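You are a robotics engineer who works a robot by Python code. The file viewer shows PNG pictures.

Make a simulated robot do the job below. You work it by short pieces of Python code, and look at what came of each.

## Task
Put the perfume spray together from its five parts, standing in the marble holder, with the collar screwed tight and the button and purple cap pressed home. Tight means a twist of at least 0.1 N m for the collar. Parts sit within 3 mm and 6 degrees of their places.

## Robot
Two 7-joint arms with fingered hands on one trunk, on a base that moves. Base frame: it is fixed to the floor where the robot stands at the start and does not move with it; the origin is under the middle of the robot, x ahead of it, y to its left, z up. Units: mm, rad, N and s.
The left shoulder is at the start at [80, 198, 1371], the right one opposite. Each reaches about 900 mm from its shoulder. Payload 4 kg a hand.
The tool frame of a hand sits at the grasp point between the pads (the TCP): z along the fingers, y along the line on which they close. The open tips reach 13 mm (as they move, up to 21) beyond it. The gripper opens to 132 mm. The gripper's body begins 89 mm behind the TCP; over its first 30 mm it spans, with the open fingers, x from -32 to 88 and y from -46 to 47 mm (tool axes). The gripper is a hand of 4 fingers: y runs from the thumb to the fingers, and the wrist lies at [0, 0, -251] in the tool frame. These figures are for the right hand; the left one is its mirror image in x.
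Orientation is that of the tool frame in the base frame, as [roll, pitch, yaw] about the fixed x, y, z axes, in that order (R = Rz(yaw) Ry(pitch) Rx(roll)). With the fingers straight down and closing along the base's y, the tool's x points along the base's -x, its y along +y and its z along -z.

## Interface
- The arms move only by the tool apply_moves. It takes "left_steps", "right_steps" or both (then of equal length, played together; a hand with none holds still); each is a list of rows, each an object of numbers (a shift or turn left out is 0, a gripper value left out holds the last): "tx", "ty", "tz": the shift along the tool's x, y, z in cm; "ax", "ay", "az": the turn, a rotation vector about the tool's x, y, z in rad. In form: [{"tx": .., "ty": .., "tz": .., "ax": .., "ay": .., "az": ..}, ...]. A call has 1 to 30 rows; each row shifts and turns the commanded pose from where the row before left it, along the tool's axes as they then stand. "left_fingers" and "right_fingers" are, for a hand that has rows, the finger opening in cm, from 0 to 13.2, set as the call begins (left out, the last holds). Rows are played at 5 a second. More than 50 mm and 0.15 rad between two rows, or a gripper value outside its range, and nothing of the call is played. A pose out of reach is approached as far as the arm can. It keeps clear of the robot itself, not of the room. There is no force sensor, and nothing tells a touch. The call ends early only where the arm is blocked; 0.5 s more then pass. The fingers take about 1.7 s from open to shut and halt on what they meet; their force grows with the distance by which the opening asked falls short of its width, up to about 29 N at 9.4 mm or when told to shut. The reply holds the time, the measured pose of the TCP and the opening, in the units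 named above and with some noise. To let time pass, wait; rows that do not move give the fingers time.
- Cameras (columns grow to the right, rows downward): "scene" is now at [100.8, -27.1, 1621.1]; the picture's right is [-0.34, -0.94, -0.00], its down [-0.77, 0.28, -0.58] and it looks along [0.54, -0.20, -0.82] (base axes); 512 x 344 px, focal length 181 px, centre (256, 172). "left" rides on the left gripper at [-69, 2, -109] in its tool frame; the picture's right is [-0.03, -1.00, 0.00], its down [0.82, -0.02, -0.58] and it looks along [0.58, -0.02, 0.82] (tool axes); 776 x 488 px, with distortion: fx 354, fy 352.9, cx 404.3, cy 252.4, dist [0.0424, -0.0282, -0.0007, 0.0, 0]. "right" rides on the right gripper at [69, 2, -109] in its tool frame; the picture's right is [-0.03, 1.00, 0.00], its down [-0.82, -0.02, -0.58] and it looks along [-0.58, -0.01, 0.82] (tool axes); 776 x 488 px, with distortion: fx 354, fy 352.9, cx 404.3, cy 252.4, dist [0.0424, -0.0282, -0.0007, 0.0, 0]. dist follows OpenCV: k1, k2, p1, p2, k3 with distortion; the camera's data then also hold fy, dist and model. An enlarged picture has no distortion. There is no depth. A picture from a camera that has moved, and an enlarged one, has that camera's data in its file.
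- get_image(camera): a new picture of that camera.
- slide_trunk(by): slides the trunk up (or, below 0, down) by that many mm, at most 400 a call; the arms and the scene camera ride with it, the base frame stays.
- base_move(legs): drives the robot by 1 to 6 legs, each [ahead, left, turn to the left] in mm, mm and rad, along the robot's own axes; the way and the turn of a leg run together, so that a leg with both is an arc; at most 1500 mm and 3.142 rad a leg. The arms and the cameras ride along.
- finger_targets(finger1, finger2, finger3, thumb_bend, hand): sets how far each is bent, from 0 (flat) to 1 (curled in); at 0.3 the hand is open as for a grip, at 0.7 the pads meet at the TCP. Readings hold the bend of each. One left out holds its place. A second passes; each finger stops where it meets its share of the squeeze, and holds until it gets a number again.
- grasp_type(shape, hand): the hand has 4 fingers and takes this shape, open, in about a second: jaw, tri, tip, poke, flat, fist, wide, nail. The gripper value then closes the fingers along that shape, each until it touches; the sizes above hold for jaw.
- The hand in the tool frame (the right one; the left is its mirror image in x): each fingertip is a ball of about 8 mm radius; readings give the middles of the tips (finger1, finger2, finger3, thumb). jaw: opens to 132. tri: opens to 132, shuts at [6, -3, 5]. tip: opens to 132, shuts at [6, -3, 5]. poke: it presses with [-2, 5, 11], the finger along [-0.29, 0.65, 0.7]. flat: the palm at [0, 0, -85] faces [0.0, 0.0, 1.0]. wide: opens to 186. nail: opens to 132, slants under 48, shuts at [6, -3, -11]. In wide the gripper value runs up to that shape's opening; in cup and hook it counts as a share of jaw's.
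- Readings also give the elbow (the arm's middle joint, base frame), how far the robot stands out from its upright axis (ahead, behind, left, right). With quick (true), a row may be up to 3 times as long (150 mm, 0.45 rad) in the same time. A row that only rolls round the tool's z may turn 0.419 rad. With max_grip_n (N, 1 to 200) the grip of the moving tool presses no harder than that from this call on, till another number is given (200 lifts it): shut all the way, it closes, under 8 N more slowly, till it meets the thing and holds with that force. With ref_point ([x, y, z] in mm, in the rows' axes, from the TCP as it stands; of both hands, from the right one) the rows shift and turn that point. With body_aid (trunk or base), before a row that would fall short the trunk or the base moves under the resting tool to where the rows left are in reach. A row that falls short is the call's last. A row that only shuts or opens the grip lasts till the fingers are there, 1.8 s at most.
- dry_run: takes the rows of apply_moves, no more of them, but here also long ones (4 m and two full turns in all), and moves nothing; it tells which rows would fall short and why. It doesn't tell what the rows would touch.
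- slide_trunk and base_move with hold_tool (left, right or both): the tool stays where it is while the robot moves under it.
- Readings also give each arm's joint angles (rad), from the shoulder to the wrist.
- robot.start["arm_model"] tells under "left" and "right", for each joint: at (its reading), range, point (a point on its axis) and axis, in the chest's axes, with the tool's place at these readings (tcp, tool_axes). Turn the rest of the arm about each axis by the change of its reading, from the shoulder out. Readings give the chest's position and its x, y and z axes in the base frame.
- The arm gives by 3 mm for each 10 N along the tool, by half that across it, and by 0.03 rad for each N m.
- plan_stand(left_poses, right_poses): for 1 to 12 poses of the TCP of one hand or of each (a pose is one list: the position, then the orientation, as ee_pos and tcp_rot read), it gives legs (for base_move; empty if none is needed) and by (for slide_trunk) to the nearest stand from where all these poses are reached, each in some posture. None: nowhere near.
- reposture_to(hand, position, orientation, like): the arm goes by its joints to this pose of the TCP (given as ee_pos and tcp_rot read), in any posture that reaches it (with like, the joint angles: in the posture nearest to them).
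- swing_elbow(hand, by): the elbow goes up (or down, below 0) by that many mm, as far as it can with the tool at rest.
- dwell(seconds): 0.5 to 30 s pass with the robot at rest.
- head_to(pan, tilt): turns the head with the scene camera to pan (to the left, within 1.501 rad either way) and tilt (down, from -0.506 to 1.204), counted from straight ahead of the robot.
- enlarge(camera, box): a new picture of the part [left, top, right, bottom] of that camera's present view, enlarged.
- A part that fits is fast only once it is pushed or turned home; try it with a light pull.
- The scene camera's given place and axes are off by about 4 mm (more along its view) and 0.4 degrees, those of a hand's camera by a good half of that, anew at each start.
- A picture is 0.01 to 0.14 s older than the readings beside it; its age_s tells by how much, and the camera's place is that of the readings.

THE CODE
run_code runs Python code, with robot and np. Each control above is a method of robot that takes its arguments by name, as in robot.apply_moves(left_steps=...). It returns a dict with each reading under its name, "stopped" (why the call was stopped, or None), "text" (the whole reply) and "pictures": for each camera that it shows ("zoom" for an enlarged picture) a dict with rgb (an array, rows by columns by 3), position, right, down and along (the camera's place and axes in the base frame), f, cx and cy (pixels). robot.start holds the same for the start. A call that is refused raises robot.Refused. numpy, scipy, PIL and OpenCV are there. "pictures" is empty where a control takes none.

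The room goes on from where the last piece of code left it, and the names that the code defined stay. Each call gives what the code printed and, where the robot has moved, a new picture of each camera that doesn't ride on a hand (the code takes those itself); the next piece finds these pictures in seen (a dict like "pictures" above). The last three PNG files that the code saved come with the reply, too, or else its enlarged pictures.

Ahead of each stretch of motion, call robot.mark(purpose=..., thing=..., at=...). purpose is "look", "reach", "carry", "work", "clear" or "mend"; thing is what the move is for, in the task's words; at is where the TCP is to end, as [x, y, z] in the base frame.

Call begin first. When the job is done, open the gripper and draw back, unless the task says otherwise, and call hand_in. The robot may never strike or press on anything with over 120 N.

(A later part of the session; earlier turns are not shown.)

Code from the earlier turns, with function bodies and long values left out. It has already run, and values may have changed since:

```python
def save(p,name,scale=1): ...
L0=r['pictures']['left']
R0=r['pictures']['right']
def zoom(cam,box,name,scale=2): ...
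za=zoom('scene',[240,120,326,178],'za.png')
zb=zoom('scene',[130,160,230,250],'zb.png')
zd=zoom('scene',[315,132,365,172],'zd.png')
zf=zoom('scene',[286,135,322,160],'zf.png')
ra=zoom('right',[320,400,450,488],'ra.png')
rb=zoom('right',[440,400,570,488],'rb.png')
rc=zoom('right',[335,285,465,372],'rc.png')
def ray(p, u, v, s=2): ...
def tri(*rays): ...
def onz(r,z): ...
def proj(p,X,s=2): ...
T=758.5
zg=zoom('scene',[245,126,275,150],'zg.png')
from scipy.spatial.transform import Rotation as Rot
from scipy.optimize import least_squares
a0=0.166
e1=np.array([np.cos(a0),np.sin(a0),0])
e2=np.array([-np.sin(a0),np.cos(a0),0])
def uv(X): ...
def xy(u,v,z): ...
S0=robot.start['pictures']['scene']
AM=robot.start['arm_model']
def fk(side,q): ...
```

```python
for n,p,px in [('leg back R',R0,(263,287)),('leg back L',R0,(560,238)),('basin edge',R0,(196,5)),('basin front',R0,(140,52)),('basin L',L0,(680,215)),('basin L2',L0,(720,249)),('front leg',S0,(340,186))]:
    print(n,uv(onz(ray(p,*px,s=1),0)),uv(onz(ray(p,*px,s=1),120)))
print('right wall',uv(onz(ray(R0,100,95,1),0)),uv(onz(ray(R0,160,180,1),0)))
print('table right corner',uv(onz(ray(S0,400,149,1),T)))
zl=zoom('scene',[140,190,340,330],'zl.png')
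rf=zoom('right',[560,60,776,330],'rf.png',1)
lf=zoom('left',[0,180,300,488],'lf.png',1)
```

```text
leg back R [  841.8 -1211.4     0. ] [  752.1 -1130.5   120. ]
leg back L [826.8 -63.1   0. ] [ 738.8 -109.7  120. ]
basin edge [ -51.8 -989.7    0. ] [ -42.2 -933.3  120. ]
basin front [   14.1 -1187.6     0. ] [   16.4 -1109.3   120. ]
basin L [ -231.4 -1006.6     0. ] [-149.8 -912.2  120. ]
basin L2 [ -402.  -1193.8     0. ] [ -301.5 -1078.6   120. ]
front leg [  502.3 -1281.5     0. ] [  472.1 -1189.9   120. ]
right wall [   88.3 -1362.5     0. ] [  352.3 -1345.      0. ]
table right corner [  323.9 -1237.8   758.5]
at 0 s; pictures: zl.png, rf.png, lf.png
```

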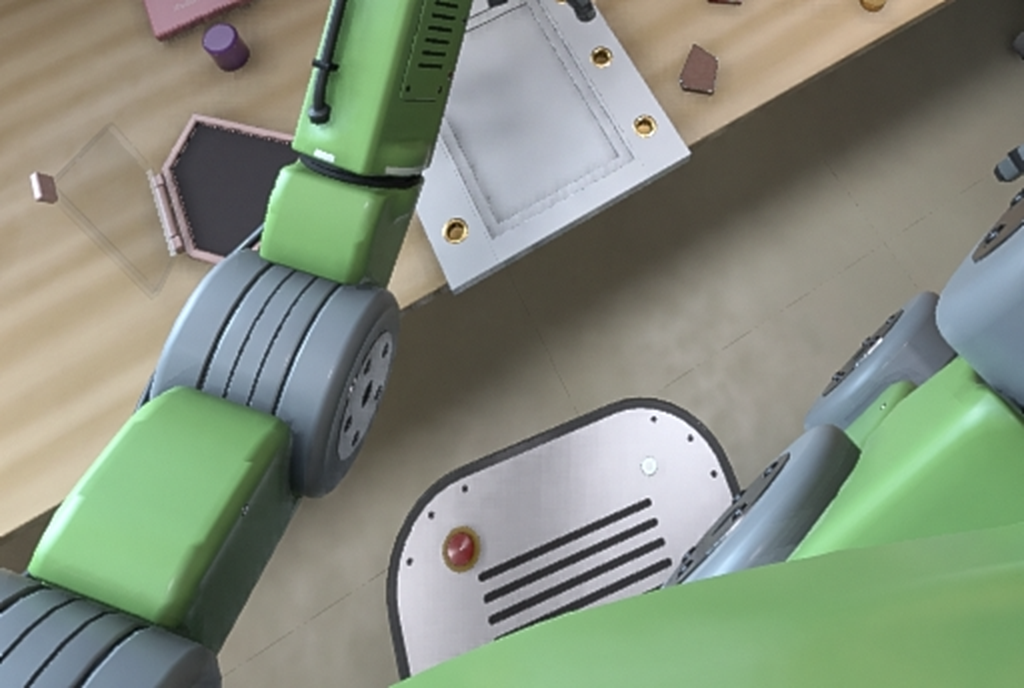

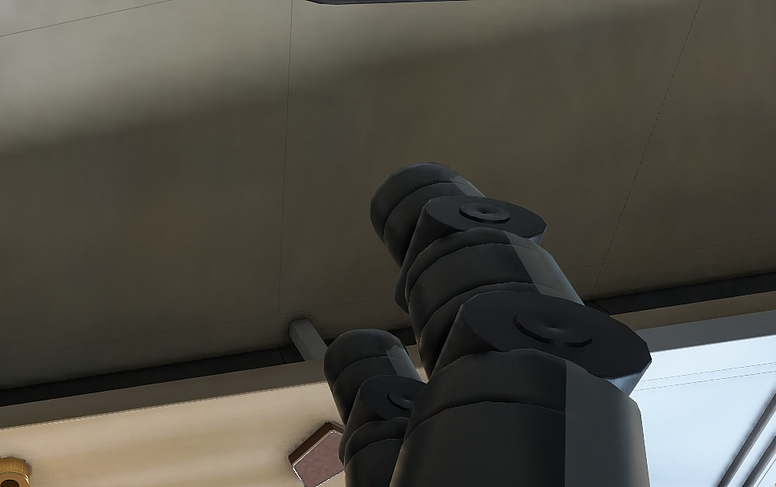

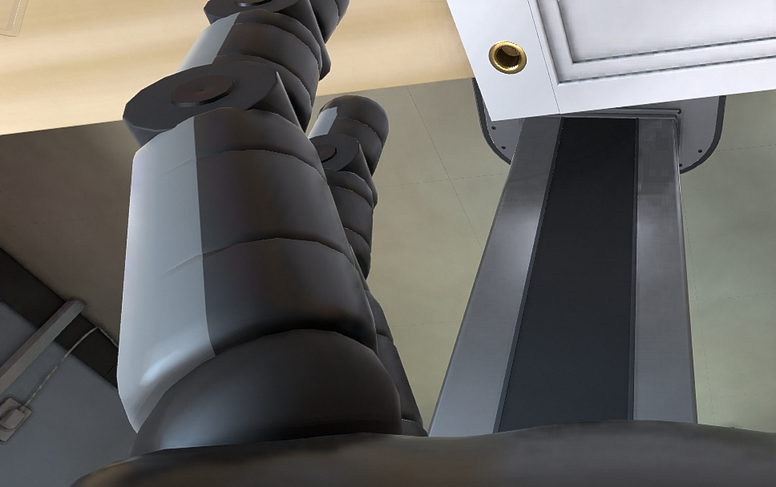

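```python
tgt=xy(170,-430,0)[:2]-np.array([1.3,-2.8]); th=a0+0.001
c,s=np.cos(th/2),np.sin(th/2)
leg=np.array([[c,s],[-s,c]])@tgt/(np.sin(th/2)/(th/2))
robot.mark(purpose='reach',thing='perfume bottle',at=[700,-390,972])
r=robot.base_move(legs=[[float(leg[0]),float(leg[1]),float(th)]]); ST=r
print(r['text'])
```

```text
time: 3.0
left_ee_pos: [696.7, -387.2, 973.4]
left_tcp_rot: [3.141, 0.0, -2.983]
left_opening: 131.8
left_shape: jaw
left_bend: [0.3, 0.3, 0.3, 0.3]
left_fingertips: [[-17.7, 73.5, 4.8], [17.6, 74.0, 5.1], [18.3, -74.2, 5.0], [-16.9, -74.0, 4.9]]
left_joint angles: [-0.625, 0.162, 0.635, 1.26, 1.854, 2.852, -2.234]
left_elbow: [442.8, -259.9, 1113.1]
right_ee_pos: [490.5, -823.1, 971.2]
right_tcp_rot: [3.141, -0.002, -2.985]
right_opening: 131.9
right_shape: jaw
right_bend: [0.3, 0.3, 0.3, 0.3]
right_fingertips: [[17.6, 74.2, 5.6], [-17.6, 73.9, 4.9], [-18.0, -74.5, 5.3], [18.7, -74.2, 4.7]]
right_joint angles: [1.213, -0.77, 1.304, 1.485, 1.976, 2.719, -0.808]
right_elbow: [347.8, -572.6, 1120.9]
trunk travel left (down, up): [-781.0, 59.0]
robot x, y, heading: [235.0, -390.4, 0.156]
stands out: [548.0, 275.0, 294.0, 551.0]
chest position: [238.8, -386.9, 1370.3]
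chest axes: [[0.9876, 0.1571, -0.0005], [-0.1571, 0.9876, -0.0008], [0.0004, 0.0009, 1.0]]
head pan, tilt: [-0.353, 0.955]
at 3 s; pictures: scene
```

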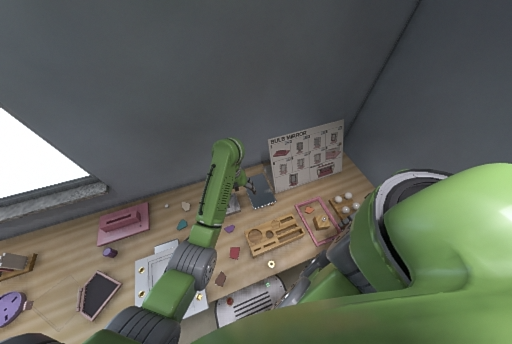

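```python
S1=seen['scene']
zm=zoom('scene',[148,190,208,238],'zm.png')
r=robot.get_image(camera='left'); L1=r['pictures']['left']; save(L1,'l1.png')
r=robot.get_image(camera='right'); R1=r['pictures']['right']; save(R1,'r1.png')
```

```text
at 3 s; pictures: zm.png, l1.png, r1.png
```

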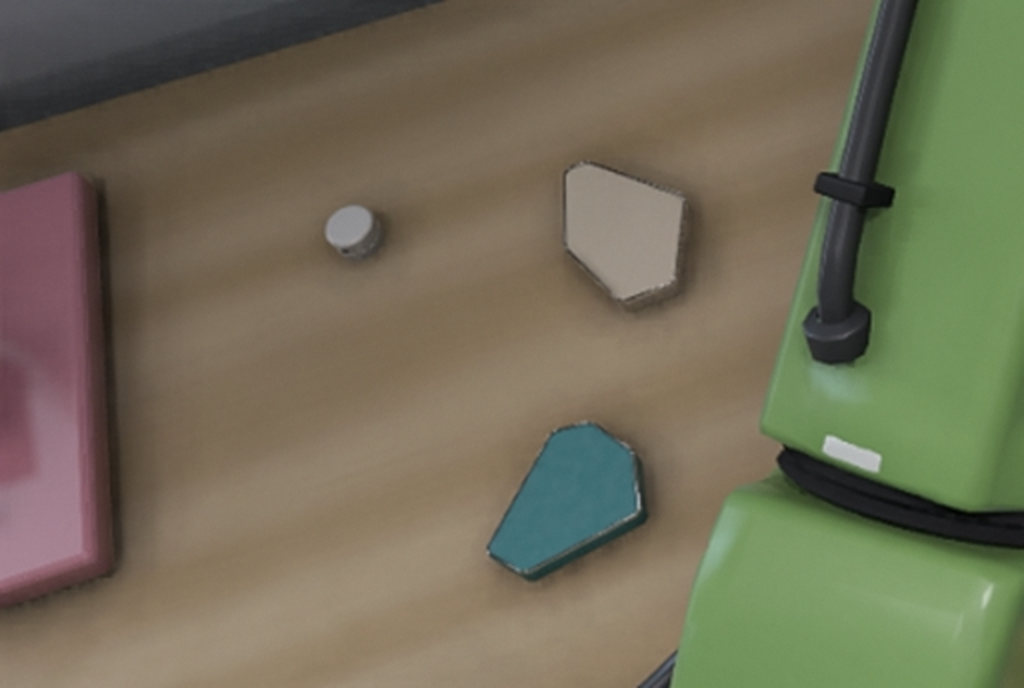

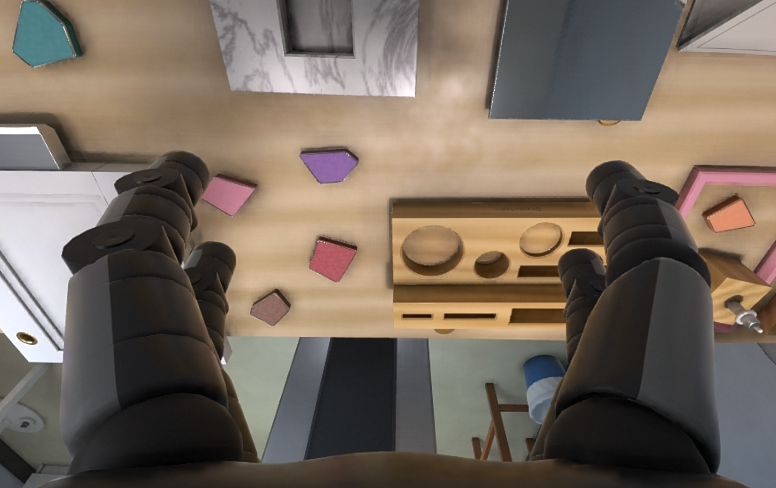

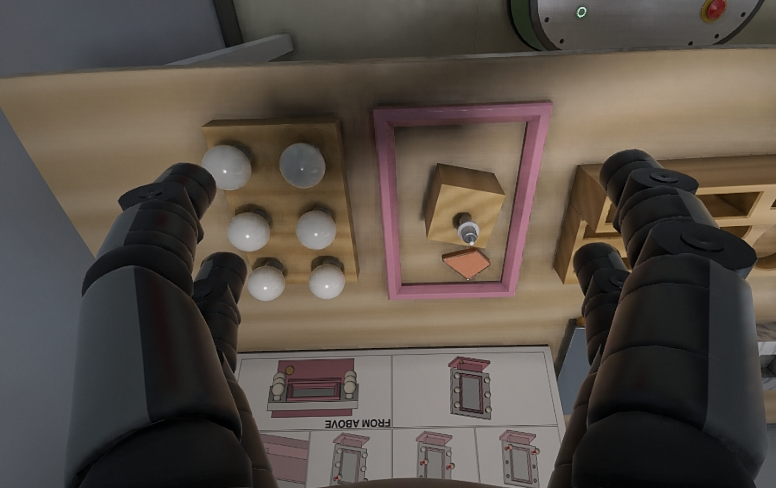

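```python
pa=zoom('right',[405,180,535,262],'pa.png')
pb=zoom('left',[690,270,776,345],'pb.png')
ha=zoom('left',[215,0,425,132],'ha.png')
print('button',onz(ray(zm,351,229),T+12),uv(onz(ray(zm,351,229),T+12)))
```

```text
button [810.6 -26.8 770.5] [ 795.  -160.4  770.5]
at 3 s; pictures: pa.png, pb.png, ha.png
```

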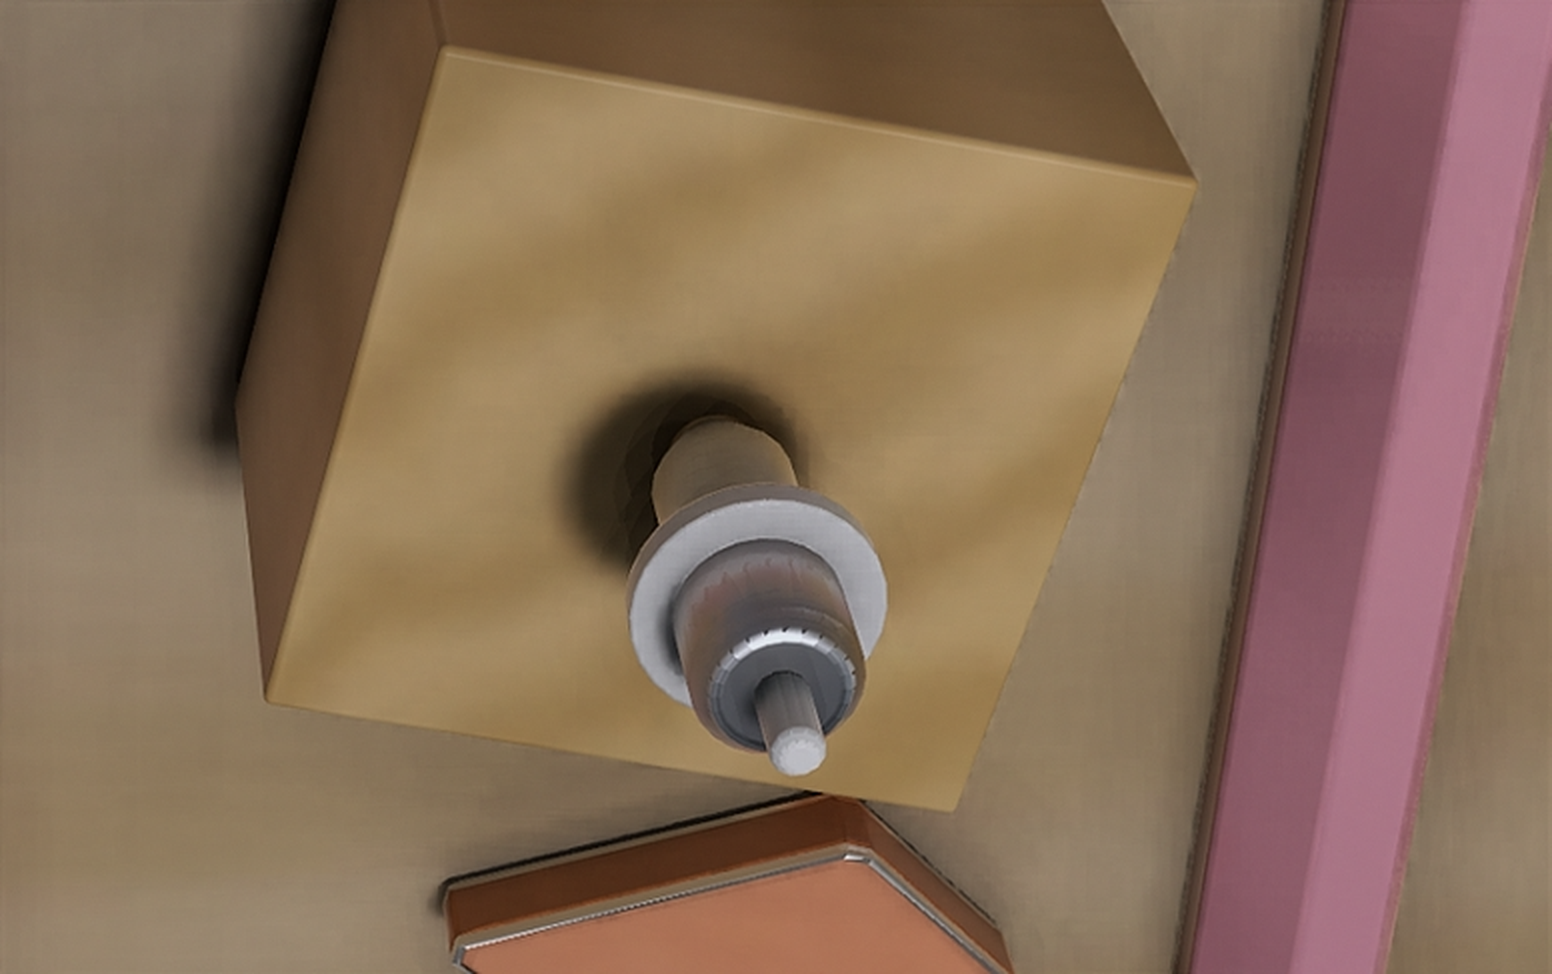

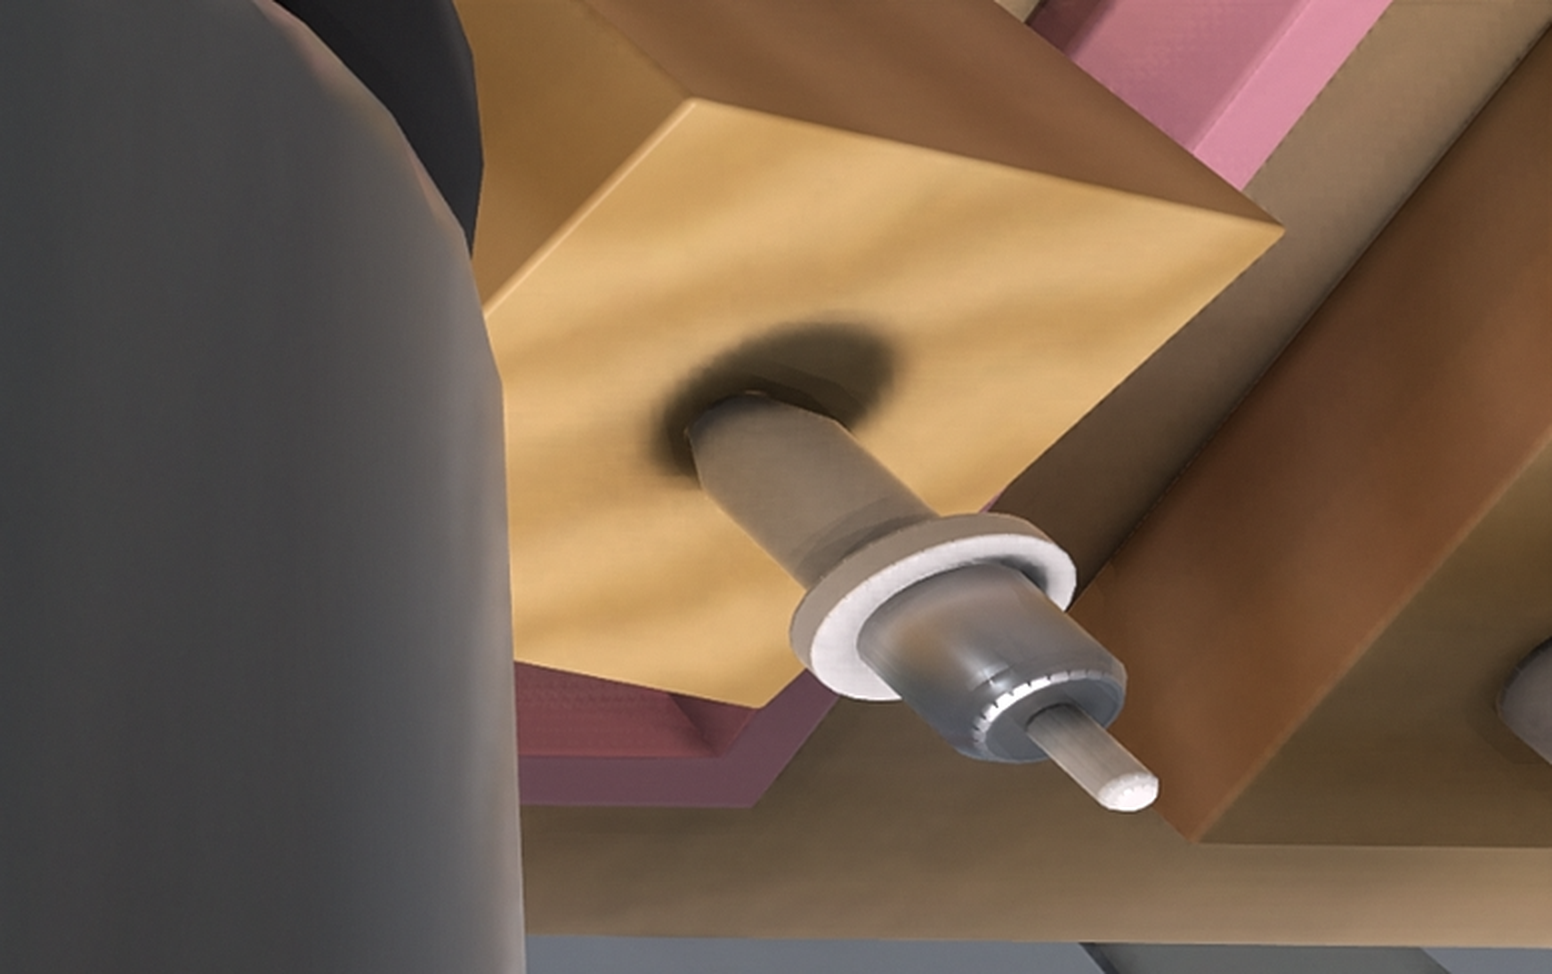

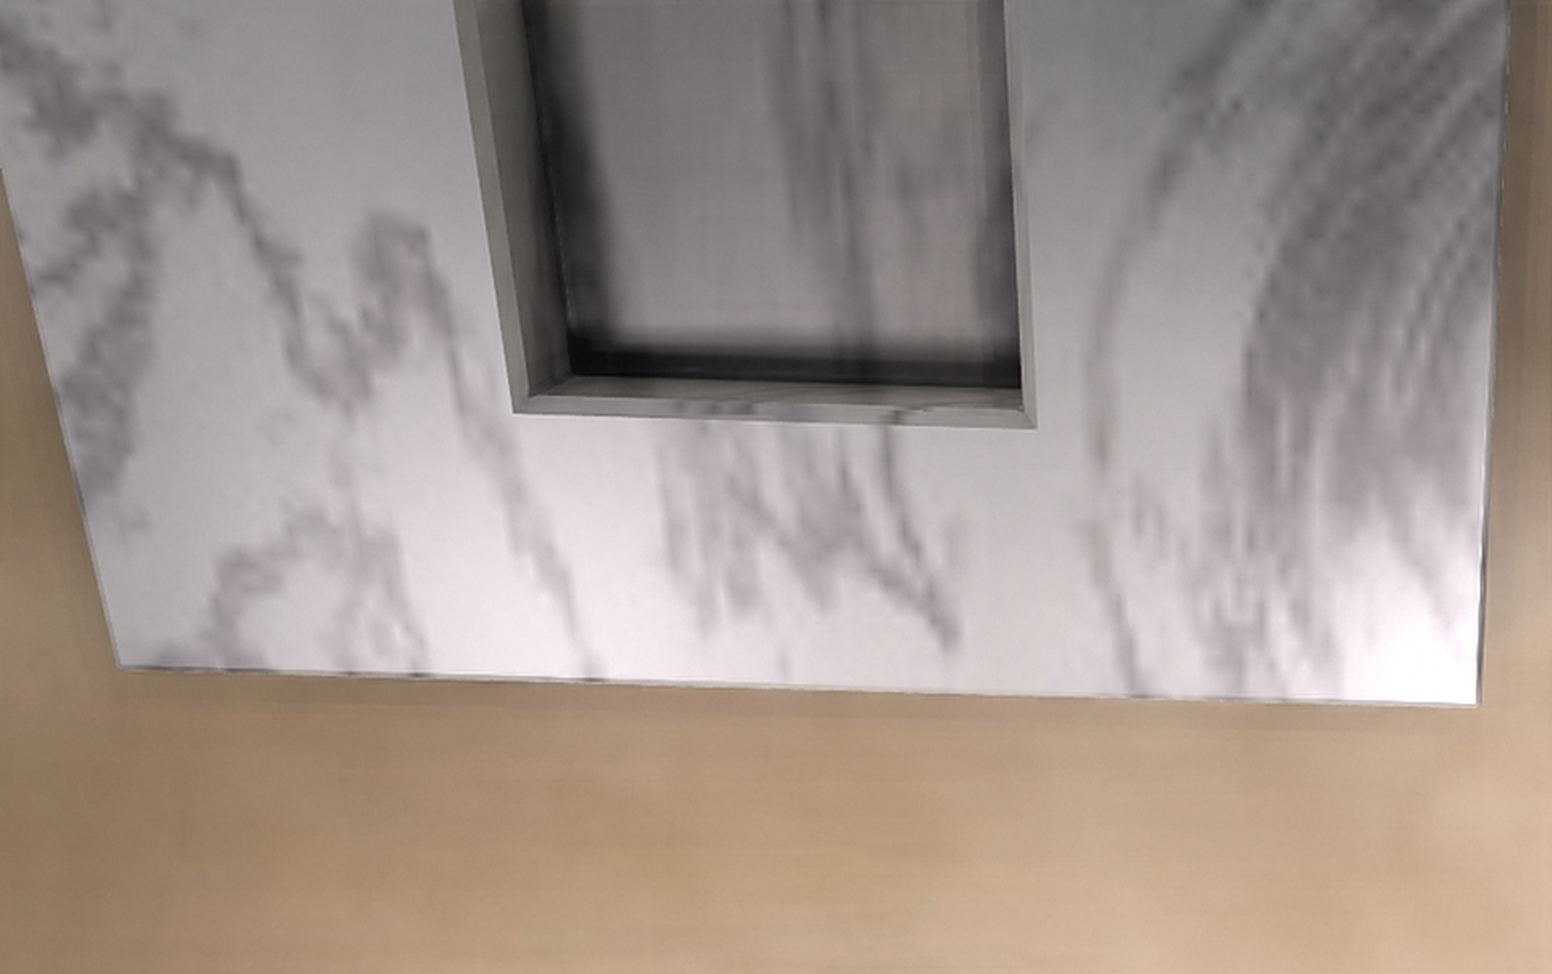

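```python
print('stem top',tri(ray(pa,799,752),ray(pb,1132,795)))
print('body top',tri(ray(pa,785,697),ray(pb,1053,722)))
print('flange top',tri(ray(pa,759,606),ray(pb,943,617)))
print('block c1',tri(ray(pa,955,811),ray(pb,693,98)))
print('block c2',tri(ray(pa,266,702),ray(pb,1284,231)))
print('block c3',tri(ray(pa,443,45),ray(pb,762,709)))
print('holder nl',tri(ray(ha,118,667),ray(rb,1276,442)),onz(ray(ha,118,667),790))
print('holder nr',tri(ray(ha,1478,706),ray(rb,292,536)),onz(ray(ha,1478,706),790))
print('pocket nl',tri(ray(ha,513,412),ray(rb,958,560)),onz(ray(ha,513,412),790))
print('pocket nr',tri(ray(ha,1037,429),ray(rb,611,591)),onz(ray(ha,1037,429),790))
print('pocket floor nl',tri(ray(ha,572,374),ray(rb,918,598)))
for z in (790,786,784): print(z,onz(ray(ha,529,396),z),onz(ray(ha,1023,407),z))
for z in (775,770,765): print(z,onz(ray(ha,572,374),z))
def width(p,X,w,s=2): return w/s*((np.array(X)-p['position'])@p['along'])/p['f']
X=tri(ray(pa,759,606),ray(pb,943,617))[0]
print('flange d',width(pa,X,258),'body d',width(pa,X+[0,0,6],182),'stem d',width(pa,X+[0,0,18],57),'housing',width(pa,X-[0,0,14],143))
```

```text
stem top (array([ 570.8, -757.6,  846.7]), [0.5, 0.5])
body top (array([ 570.9, -757.3,  839.5]), [0.56, 0.56])
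flange top (array([ 570.7, -757.7,  828.4]), [0.38, 0.38])
block c1 (array([ 600.2, -731.2,  806.2]), [0.48, 0.48])
block c2 (array([ 596.8, -787.2,  806.2]), [0.93, 0.93])
block c3 (array([ 541. , -784.3,  806.1]), [0.49, 0.49])
holder nl (array([ 685.5, -254.8,  790.9]), [0.19, 0.19]) [ 685.3 -254.7  790. ]
holder nr (array([ 707.3, -392.6,  791.6]), [0.24, 0.24]) [ 707.  -392.5  790. ]
pocket nl (array([ 716.4, -295. ,  791.8]), [0.14, 0.14]) [ 716.1 -294.6  790. ]
pocket nr (array([ 724.2, -345. ,  791.9]), [0.25, 0.25]) [ 724. -345.  790.]
pocket floor nl (array([ 721.2, -301.1,  794.8]), [0.37, 0.37])
790 [ 717.8 -296.2  790. ] [ 725.6 -343.5  790. ]
786 [ 717.2 -295.1  786. ] [ 725.1 -343.1  786. ]
784 [ 716.8 -294.6  784. ] [ 724.8 -342.9  784. ]
775 [ 718.2 -296.6  775. ]
770 [ 717.4 -295.3  770. ]
765 [ 716.7 -294.1  765. ]
flange d 18.320942121209313 body d 12.711698807926425 stem d 3.8481093124892918 housing 10.54398788744408
at 3 s; pictures: none, as the robot has not moved
```

```python
from scipy.spatial.transform import Slerp
from scipy.interpolate import CubicSpline, PchipInterpolator
def Rm(rpy): return Rot.from_euler('xyz',rpy).as_matrix()
def pose(side,r=None):
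    r=r or ST
    return np.array(r[side+'_ee_pos'],float),Rm(r[side+'_tcp_rot'])
def Rz(a): return Rot.from_euler('z',a).as_matrix()
def Ry(a): return Rot.from_euler('y',a).as_matrix()
def Rx(a): return Rot.from_euler('x',a).as_matrix()
RD=np.diag([-1.,1,-1])
def ori(yaw,pitch=0): return Rz(yaw)@Ry(-pitch)@RD   # pitch>0: fingers point toward yaw direction
CMD={s:pose(s) for s in ('left','right')}
def mkpath(p0,R0,wps,vmax=38,wmax=0.13,n=None,ease=True):
    P=[p0]+[np.array(w[0],float) for w in wps]; Rs=[R0]+[w[1] for w in wps]
    d=[max(np.linalg.norm(P[i+1]-P[i])/vmax,Rot.from_matrix(Rs[i].T@Rs[i+1]).magnitude()/wmax,1e-3) for i in range(len(wps))]
    s=np.concatenate([[0],np.cumsum(d)]); sp=PchipInterpolator(s,np.array(P)); sl=Slerp(s,Rot.from_matrix(Rs))
    N=n or max(1,int(np.ceil(s[-1]+(1.5 if ease and s[-1]>1.5 else 0))))
    while True:
        w=np.ones(N)
        if ease and N>=4: w[0]=0.5; w[-1]=0.35; w[-2]=0.75
        t=np.minimum(np.cumsum(w)/w.sum()*s[-1],s[-1])
        out=[(sp(x),sl(x).as_matrix()) for x in t]
        pp=[(p0,R0)]+out
        if all(np.linalg.norm(pp[i+1][0]-pp[i][0])<49 and Rot.from_matrix(pp[i][1].T@pp[i+1][1]).magnitude()<0.148 for i in range(N)): return out
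        N+=1
def torows(p0,R0,poses):
    rows=[]
    for p,R in poses:
        t=R0.T@(p-p0)/10; a=Rot.from_matrix(R0.T@R).as_rotvec()
        rows.append(dict(tx=float(t[0]),ty=float(t[1]),tz=float(t[2]),ax=float(a[0]),ay=float(a[1]),az=float(a[2]))); p0,R0=p,R
    return rows
def show(side,r=None):
    r=r or ST; p,R=pose(side,r); pc,Rc=CMD[side]
    print(side,'t',r['time'],'pos',p,'meas-cmd',p-pc,'rot err mrad',1000*Rot.from_matrix(R@Rc.T).as_rotvec(),'open',r[side+'_opening'],'q',r[side+'_joint angles'],'elbow',r[side+'_elbow'],'stopped',r['stopped'])
def go(side,wps,fingers=None,dry=False,extra={},**kw):
    global ST
    p0,R0=CMD[side]; poses=mkpath(p0,R0,wps,**kw); rows=torows(p0,R0,poses)
    args={side+'_steps':rows}
    if dry:
        print(len(rows),robot.dry_run(**args)['text']); return
    if fingers is not None: args[side+'_fingers']=fingers/10
    r=robot.apply_moves(**args,**extra); ST=r; CMD[side]=poses[-1]; show(side); return r
def snap(cam,name=None,scale=1):
    p=robot.get_image(camera=cam)['pictures'][cam]
    if name: save(p,name,scale)
    return p
def zoomat(cam,X,name,w=130,scale=2):
    p=snap(cam); c=proj(p,X,1); H,W=p['rgb'].shape[:2]; h=w*H/W
    l=int(np.clip(c[0]-w/2,0,W-w)); t=int(np.clip(c[1]-h/2,0,H-h))
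    return zoom(cam,[l,t,int(l+w),int(t+h)],name,scale)
# bottle size from first scene view
bl=onz(ray(zg,371,512),T); br=onz(ray(zg,566,519),T); print(bl,br,np.linalg.norm(bl-br))
dv=(bl-br)/np.linalg.norm(bl-br); nf=np.array([dv[1],-dv[0],0]); print('yaw',np.arctan2(nf[1],nf[0]))
BC=(bl+br)/2+23*nf; print('BC',BC)
for h in (50,55,60,65,70,75,80,85): print(h,proj(zg,(bl+br)/2+[0,0,h]),proj(zg,BC+[0,0,h]),proj(zg,BC+23*nf+[0,0,h]))
yb=np.arctan2(nf[1],nf[0])
Rb=ori(yb,0.52); G=np.array([BC[0]-3,BC[1],803])
go('left',[(G-90*Rb[:,2],Rb),(G,Rb)],dry=True)
```

```text
[ 888.2 -309.1  758.5] [ 870.7 -350.3  758.5] 44.736559260686796
yaw -0.4018601306353674
BC [ 900.7 -338.7  758.5]
50 [470.8 356.6] [475.1 283.8] [479.3 212.7]
55 [471.  340.1] [475.3 267.2] [479.6 196.1]
60 [471.3 323.4] [475.6 250.5] [479.8 179.3]
65 [471.5 306.7] [475.9 233.7] [480.1 162.4]
70 [471.8 289.8] [476.1 216.7] [480.4 145.4]
75 [472.  272.8] [476.4 199.7] [480.7 128.3]
80 [472.3 255.6] [476.7 182.5] [480.9 111. ]
85 [472.6 238.4] [476.9 165.1] [481.2  93.6]
10 left hand would fall short: row 8, 9 (row 8: joint 5 at its end (1 is at the shoulder); short by 16.0 mm and 0.0 rad; another posture of the arm reaches the last pose; with body_aid the robot looks for a place from which the rows are in reach)
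left fingertips at the last pose, as now bent (base frame): [[942.0, -278.0, 808.0], [914.0, -266.0, 790.0], [856.0, -402.0, 790.0], [884.0, -414.0, 808.0]]
at 3 s; pictures: scene
```

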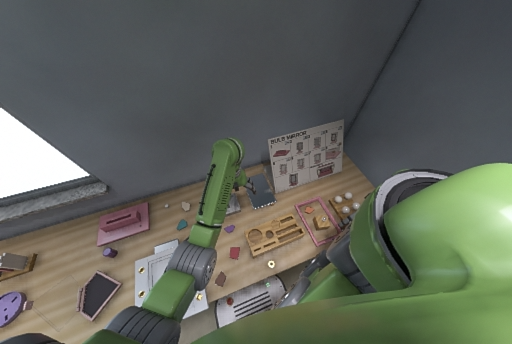

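```python
def chest(r=None):
    r=r or ST; return np.array(r['chest position'],float),np.array(r['chest axes'],float).T
def ik(side,p,R,q0,dz=0,wq=0.3):
    c,Rc=chest(); c=c+[0,0,dz]; pl=Rc.T@(np.array(p)-c); Rl=Rc.T@R
    rg=np.array(AM[side]['range']); q0=np.clip(np.array(q0,float),rg[:,0]+1e-3,rg[:,1]-1e-3)
    def f(q):
        t,Rr,_=fk(side,q); return np.concatenate([t-pl,300*Rot.from_matrix(Rr.T@Rl).as_rotvec(),wq*(q-q0)])
    s=least_squares(f,q0,bounds=(rg[:,0],rg[:,1])); e=np.linalg.norm(s.fun[:6])
    return s.x,e,(Rc@fk(side,s.x)[2].T).T+c
def track(side,wps,dz=0,q=None,p0=None,verbose=True):
    q=np.array(ST[side+'_joint angles']) if q is None else q; p,R=p0 or CMD[side]
    if p0 is None: p=p+[0,0,dz]
    for w in wps:
        em=0
        for pp,RR in mkpath(p,R,[w],vmax=45,ease=False):
            q,e,pts=ik(side,pp,RR,q,dz); em=max(em,e)
        p,R=np.array(w[0],float),w[1]
        if verbose: print('  ',side,np.round(p),'q',' '.join('%.2f'%x for x in q),'err %.1f'%em,'elbow',np.round(pts[3]))
    return q
HC=np.array([745.5,-315.9,0]); yh=0.157
for dz in (0,-80,-140):
    print('dz',dz)
    Rh=ori(yh,0.52)
    track('left',[(G-90*Rb[:,2],Rb),(G,Rb),(HC+[0,0,850],Rh),(HC+[0,0,815],Rh),(HC+[0,100,950],ori(yh+1.57)),([810,-27,770],ori(yh+1.57)),(HC+[0,0,870],ori(yh+1.57)),([629,187,790],ori(yh+1.57))],dz)
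    track('right',[([571,-757,835],ori(yh)),([571,-757,920],ori(yh)),(HC+[0,0,930],ori(yh)),(HC+[0,0,850],ori(yh)),([450,-487,770],ori(yh))],dz)
```

```text
dz 0
   left [ 857. -321.  881.] q -0.36 0.31 0.17 1.28 2.81 1.48 -2.21 err 0.0 elbow [ 441. -211. 1077.]
   left [ 898. -339.  803.] q -0.41 0.66 -0.21 0.99 2.86 1.10 -2.01 err 19.1 elbow [ 488. -231. 1103.]
   left [ 746. -316.  850.] q -0.59 0.13 -0.08 1.73 2.37 1.62 -1.46 err 0.0 elbow [ 345. -206. 1038.]
   left [ 746. -316.  815.] q -0.59 0.14 -0.12 1.65 2.42 1.48 -1.37 err 0.0 elbow [ 344. -206. 1037.]
   left [ 746. -216.  950.] q -0.24 0.33 0.24 1.49 1.84 2.86 -1.06 err 0.0 elbow [ 460. -193. 1090.]
   left [810. -27. 770.] q 0.12 1.00 -0.21 0.33 2.77 1.32 -0.49 err 1.1 elbow [ 560.  -99. 1187.]
   left [ 746. -316.  870.] q -0.45 1.44 -0.45 0.03 2.75 1.38 0.06 err 70.6 elbow [ 597. -271. 1285.]
   left [629. 187. 790.] q 0.66 1.32 -0.45 0.03 2.84 1.11 -0.96 err 101.1 elbow [ 500.   51. 1247.]
   right [ 571. -757.  835.] q 0.86 -0.51 0.70 1.56 2.37 2.19 -0.05 err 0.0 elbow [ 336. -560. 1066.]
   right [ 571. -757.  920.] q 0.86 -0.65 1.03 1.55 2.14 2.52 -0.29 err 0.0 elbow [ 343. -565. 1095.]
   right [ 746. -316.  930.] q -0.41 0.21 0.53 1.20 2.15 2.52 0.98 err 0.0 elbow [ 494. -476. 1106.]
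   right [ 746. -316.  850.] q -0.41 0.26 0.32 1.16 2.40 2.15 1.23 err 0.0 elbow [ 486. -480. 1087.]
   right [ 450. -487.  770.] q -0.51 -0.76 0.23 2.01 2.59 1.78 1.53 err 0.0 elbow [ 215. -674. 1086.]
dz -80
   left [ 857. -321.  881.] q -0.36 0.30 0.28 1.40 2.69 1.78 -2.31 err 0.0 elbow [ 454. -213. 1009.]
   left [ 898. -339.  803.] q -0.38 0.50 0.09 1.09 2.84 1.39 -2.16 err 0.0 elbow [ 483. -223. 1023.]
   left [ 746. -316.  850.] q -0.59 -0.02 0.32 1.71 2.25 1.90 -1.65 err 0.0 elbow [ 358. -212.  972.]
   left [ 746. -316.  815.] q -0.59 -0.02 0.26 1.66 2.31 1.76 -1.56 err 0.0 elbow [ 350. -209.  968.]
   left [ 746. -216.  950.] q -0.24 0.04 1.12 0.89 1.84 2.86 -1.06 err 0.0 elbow [ 460. -193. 1090.]
   left [810. -27. 770.] q 0.12 0.59 0.25 0.71 2.54 1.88 -0.72 err 0.0 elbow [ 518. -111. 1065.]
   left [ 746. -316.  870.] q -0.45 0.18 0.70 1.05 2.14 2.51 -0.55 err 0.0 elbow [ 460. -231. 1046.]
   left [629. 187. 790.] q 0.66 0.28 0.56 0.85 2.44 2.08 -1.36 err 0.0 elbow [ 418.  -37. 1043.]
   right [ 571. -757.  835.] q 0.86 -0.59 0.93 1.61 2.11 2.56 -0.31 err 0.0 elbow [ 344. -566. 1005.]
   right [ 571. -757.  920.] q 0.86 -0.83 1.46 1.41 1.89 2.81 -0.53 err 0.0 elbow [ 351. -572. 1063.]
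   right [ 746. -316.  930.] q -0.41 0.11 0.95 0.98 1.91 2.80 0.74 err 0.0 elbow [ 502. -470. 1075.]
   right [ 746. -316.  850.] q -0.41 0.16 0.63 1.12 2.19 2.47 1.02 err 0.0 elbow [ 492. -476. 1033.]
   right [ 450. -487.  770.] q -0.51 -0.92 0.45 2.15 2.44 2.08 1.38 err 0.0 elbow [ 209. -678. 1022.]
dz -140
   left [ 857. -321.  881.] q -0.36 0.33 0.37 1.44 2.58 1.99 -2.40 err 0.0 elbow [ 471. -217.  966.]
   left [ 898. -339.  803.] q -0.38 0.47 0.18 1.20 2.75 1.61 -2.23 err 0.0 elbow [ 487. -224.  969.]
   left [ 746. -316.  850.] q -0.59 -0.01 0.44 1.75 2.11 2.14 -1.83 err 0.0 elbow [ 376. -221.  924.]
   left [ 746. -316.  815.] q -0.59 -0.02 0.36 1.73 2.20 2.00 -1.72 err 0.0 elbow [ 364. -216.  916.]
   left [ 746. -216.  950.] q -0.24 0.04 1.48 0.54 1.84 2.86 -1.06 err 0.0 elbow [ 460. -193. 1090.]
   left [810. -27. 770.] q 0.12 0.47 0.57 0.63 2.45 2.06 -0.82 err 0.0 elbow [ 515. -112. 1027.]
   left [ 746. -316.  870.] q -0.45 0.10 1.08 0.80 2.06 2.62 -0.63 err 0.0 elbow [ 464. -232. 1033.]
   left [629. 187. 790.] q 0.66 0.17 0.93 0.65 2.37 2.19 -1.43 err 0.0 elbow [ 419.  -36. 1021.]
   right [ 571. -757.  835.] q 0.86 -0.72 1.25 1.52 1.89 2.81 -0.53 err 0.0 elbow [ 351. -572.  978.]
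   right [ 571. -757.  920.] q 0.86 -0.95 1.66 1.40 1.85 2.86 -0.58 err 21.9 elbow [ 347. -568. 1029.]
   right [ 746. -316.  930.] q -0.41 0.08 1.33 0.65 1.87 2.83 0.71 err 25.0 elbow [ 503. -470. 1072.]
   right [ 746. -316.  850.] q -0.41 0.07 1.01 0.90 2.08 2.60 0.92 err 0.0 elbow [ 496. -474. 1015.]
   right [ 450. -487.  770.] q -0.51 -1.10 0.74 2.16 2.32 2.28 1.26 err 0.0 elbow [ 211. -676.  984.]
at 3 s; pictures: none, as the robot has not moved
```

```python
robot.mark(purpose='reach',thing='perfume bottle',at=[898,-339,803])
r=robot.slide_trunk(by=-90); ST=r
CMD={s:pose(s) for s in ('left','right')}
show('left'); show('right'); print(r['chest position'])
L2=snap('left','l2.png'); R2=snap('right')
hb=zoom('left',[200,0,440,150],'hb.png')
pc=zoomat('right',[570.8,-757.6,830],'pc.png',150)
go('left',[(G-90*Rb[:,2],Rb),(G,Rb)],dry=True)
```

```text
left t 4.6 pos [ 695.5 -388.5  883.7] meas-cmd [0. 0. 0.] rot err mrad [0. 0. 0.] open 131.8 q [-0.625, 0.18, 0.592, 1.29, 1.836, 2.871, -2.251] elbow [442.2, -259.5, 1023.9] stopped None
right t 4.6 pos [ 490.7 -824.6  881.2] meas-cmd [0. 0. 0.] rot err mrad [0. 0. 0.] open 131.9 q [1.213, -0.763, 1.288, 1.491, 1.981, 2.712, -0.803] elbow [348.7, -570.1, 1035.3] stopped None
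[240.3, -390.0, 1284.3]
10 every row is in reach
left fingertips at the last pose, as now bent (base frame): [[944.0, -277.0, 808.0], [915.0, -265.0, 790.0], [857.0, -401.0, 790.0], [886.0, -413.0, 808.0]]
at 5 s; pictures: scene, l2.png, hb.png, pc.png
```

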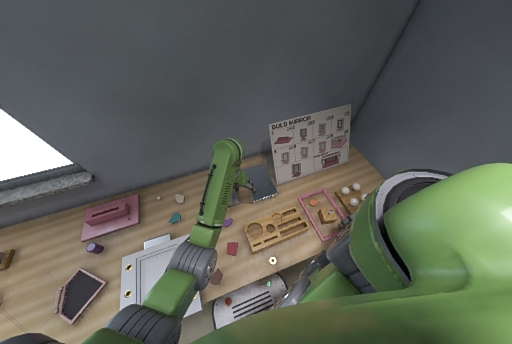

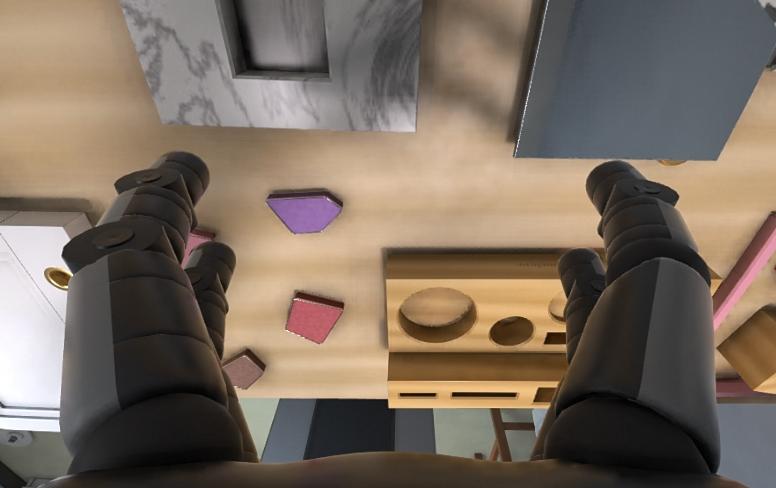

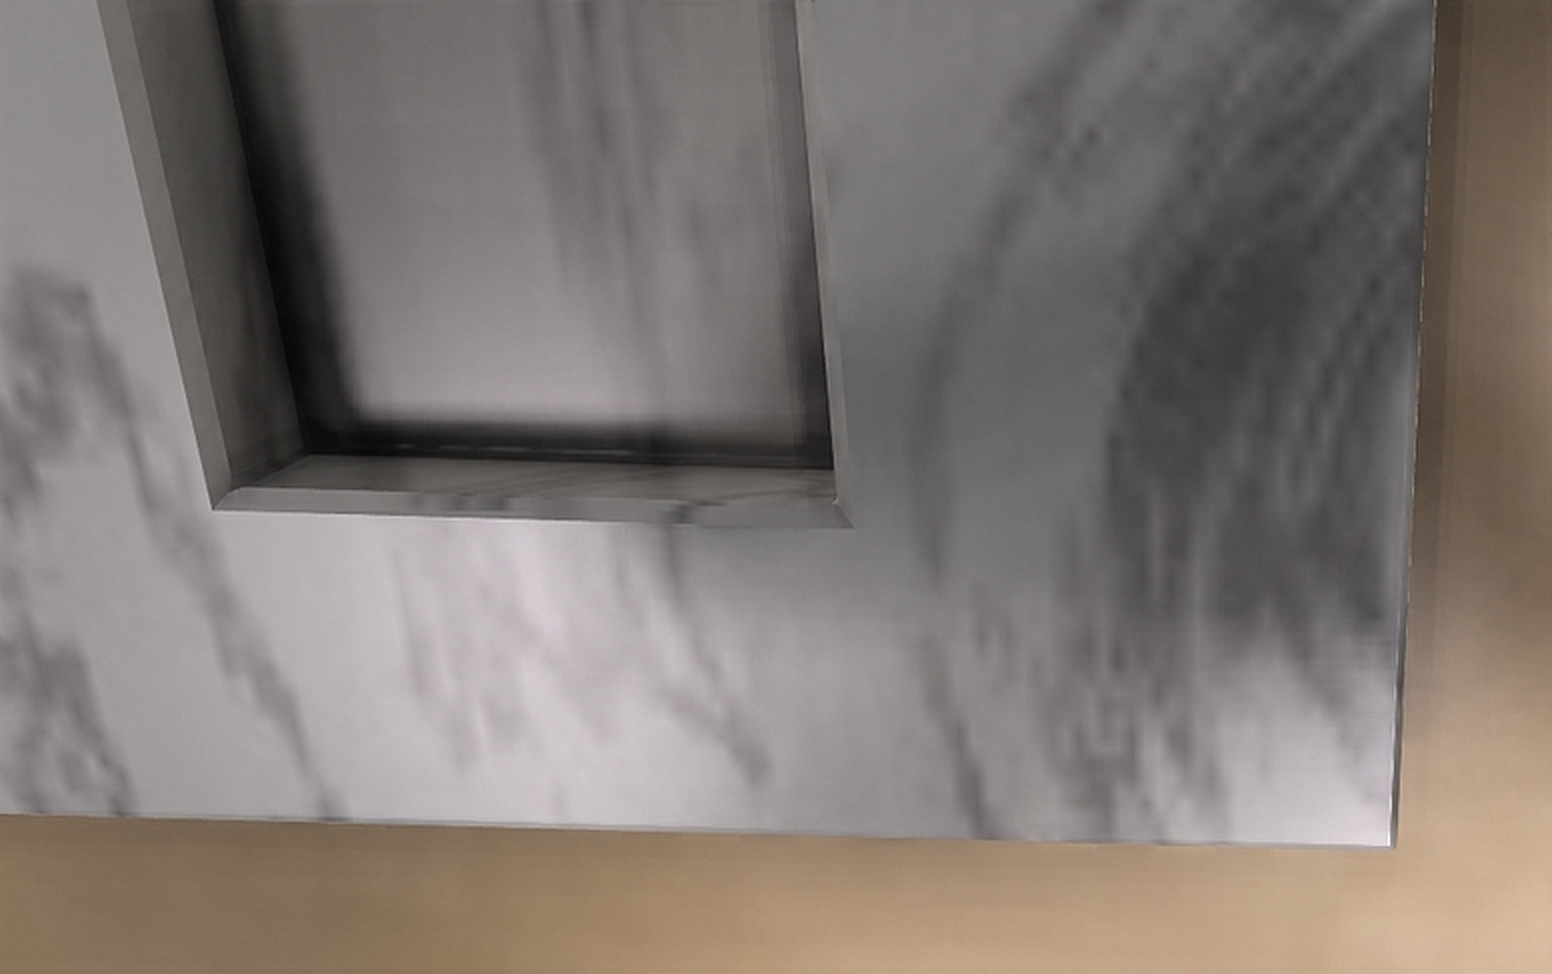

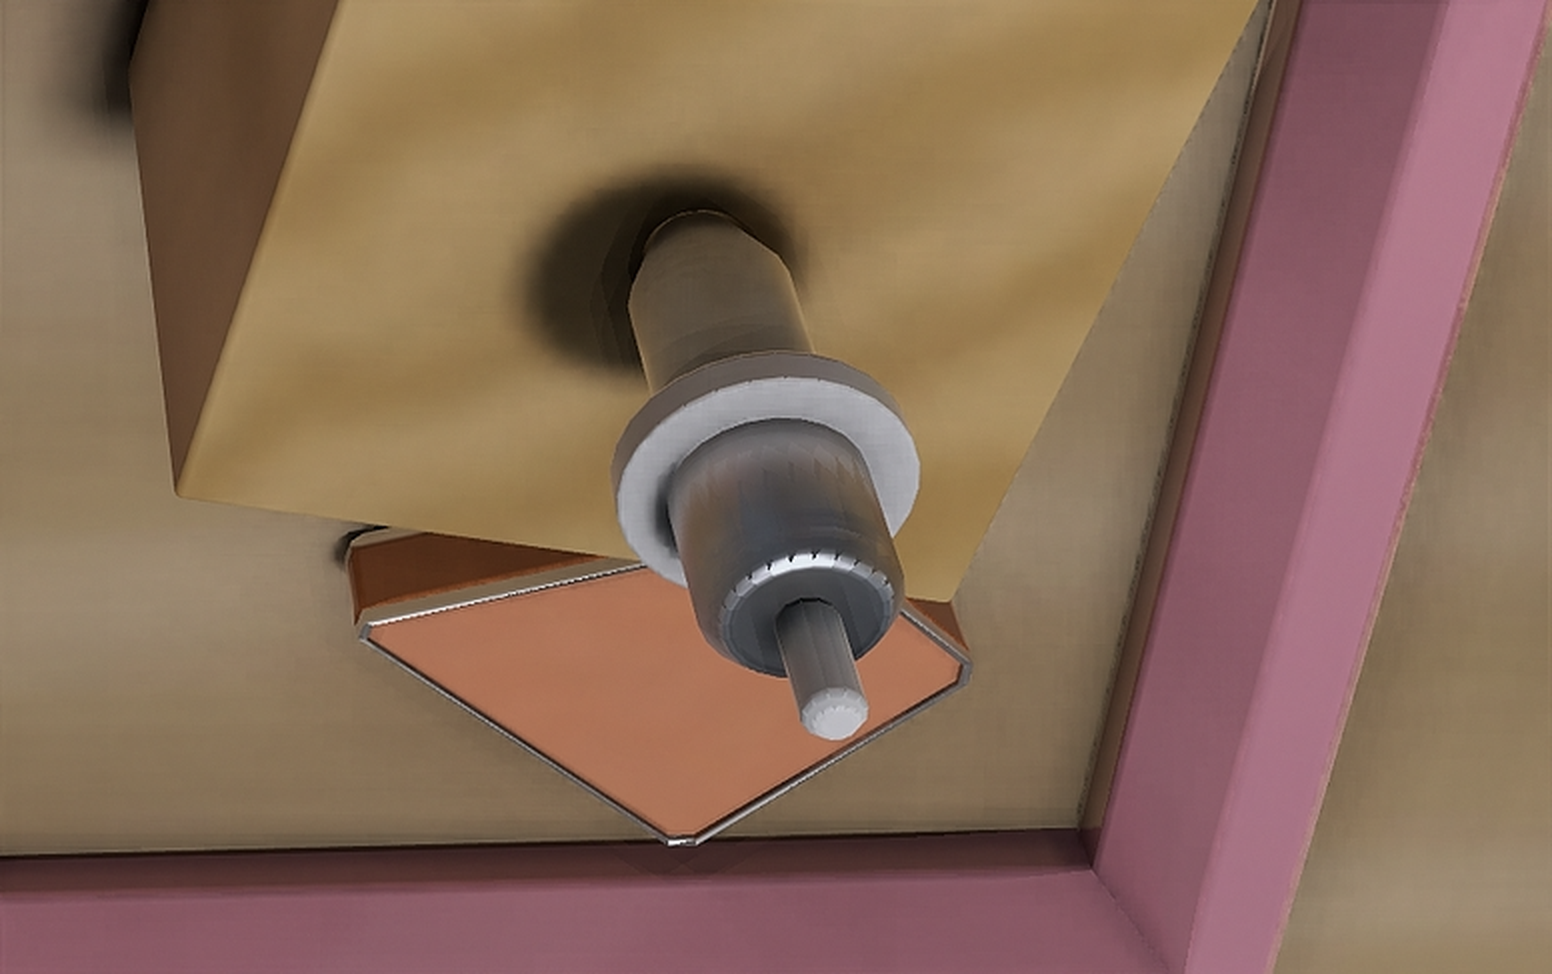

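```python
go('left',[(G-90*Rb[:,2],Rb)],fingers=76)
L3=snap('left','l3.png')
ba=zoomat('left',[900,-339,800],'ba.png',220)
hc=zoomat('left',[745,-316,790],'hc.png',300)
print(ST['left_fingertips'])
```

```text
left t 7.3 pos [ 857.1 -321.3  881. ] meas-cmd [ 0.6 -0.1 -0.1] rot err mrad [-5.2  0.   2.5] open 75.9 q [-0.351, 0.304, 0.267, 1.436, 2.684, 1.805, -2.321] elbow [452.0, -213.6, 1002.8] stopped None
[[-18.1, 46.3, 4.5], [17.7, 46.2, 5.2], [18.1, -46.1, 5.1], [-18.2, -46.3, 4.5]]
at 7 s; pictures: scene, l3.png, ba.png, hc.png
```

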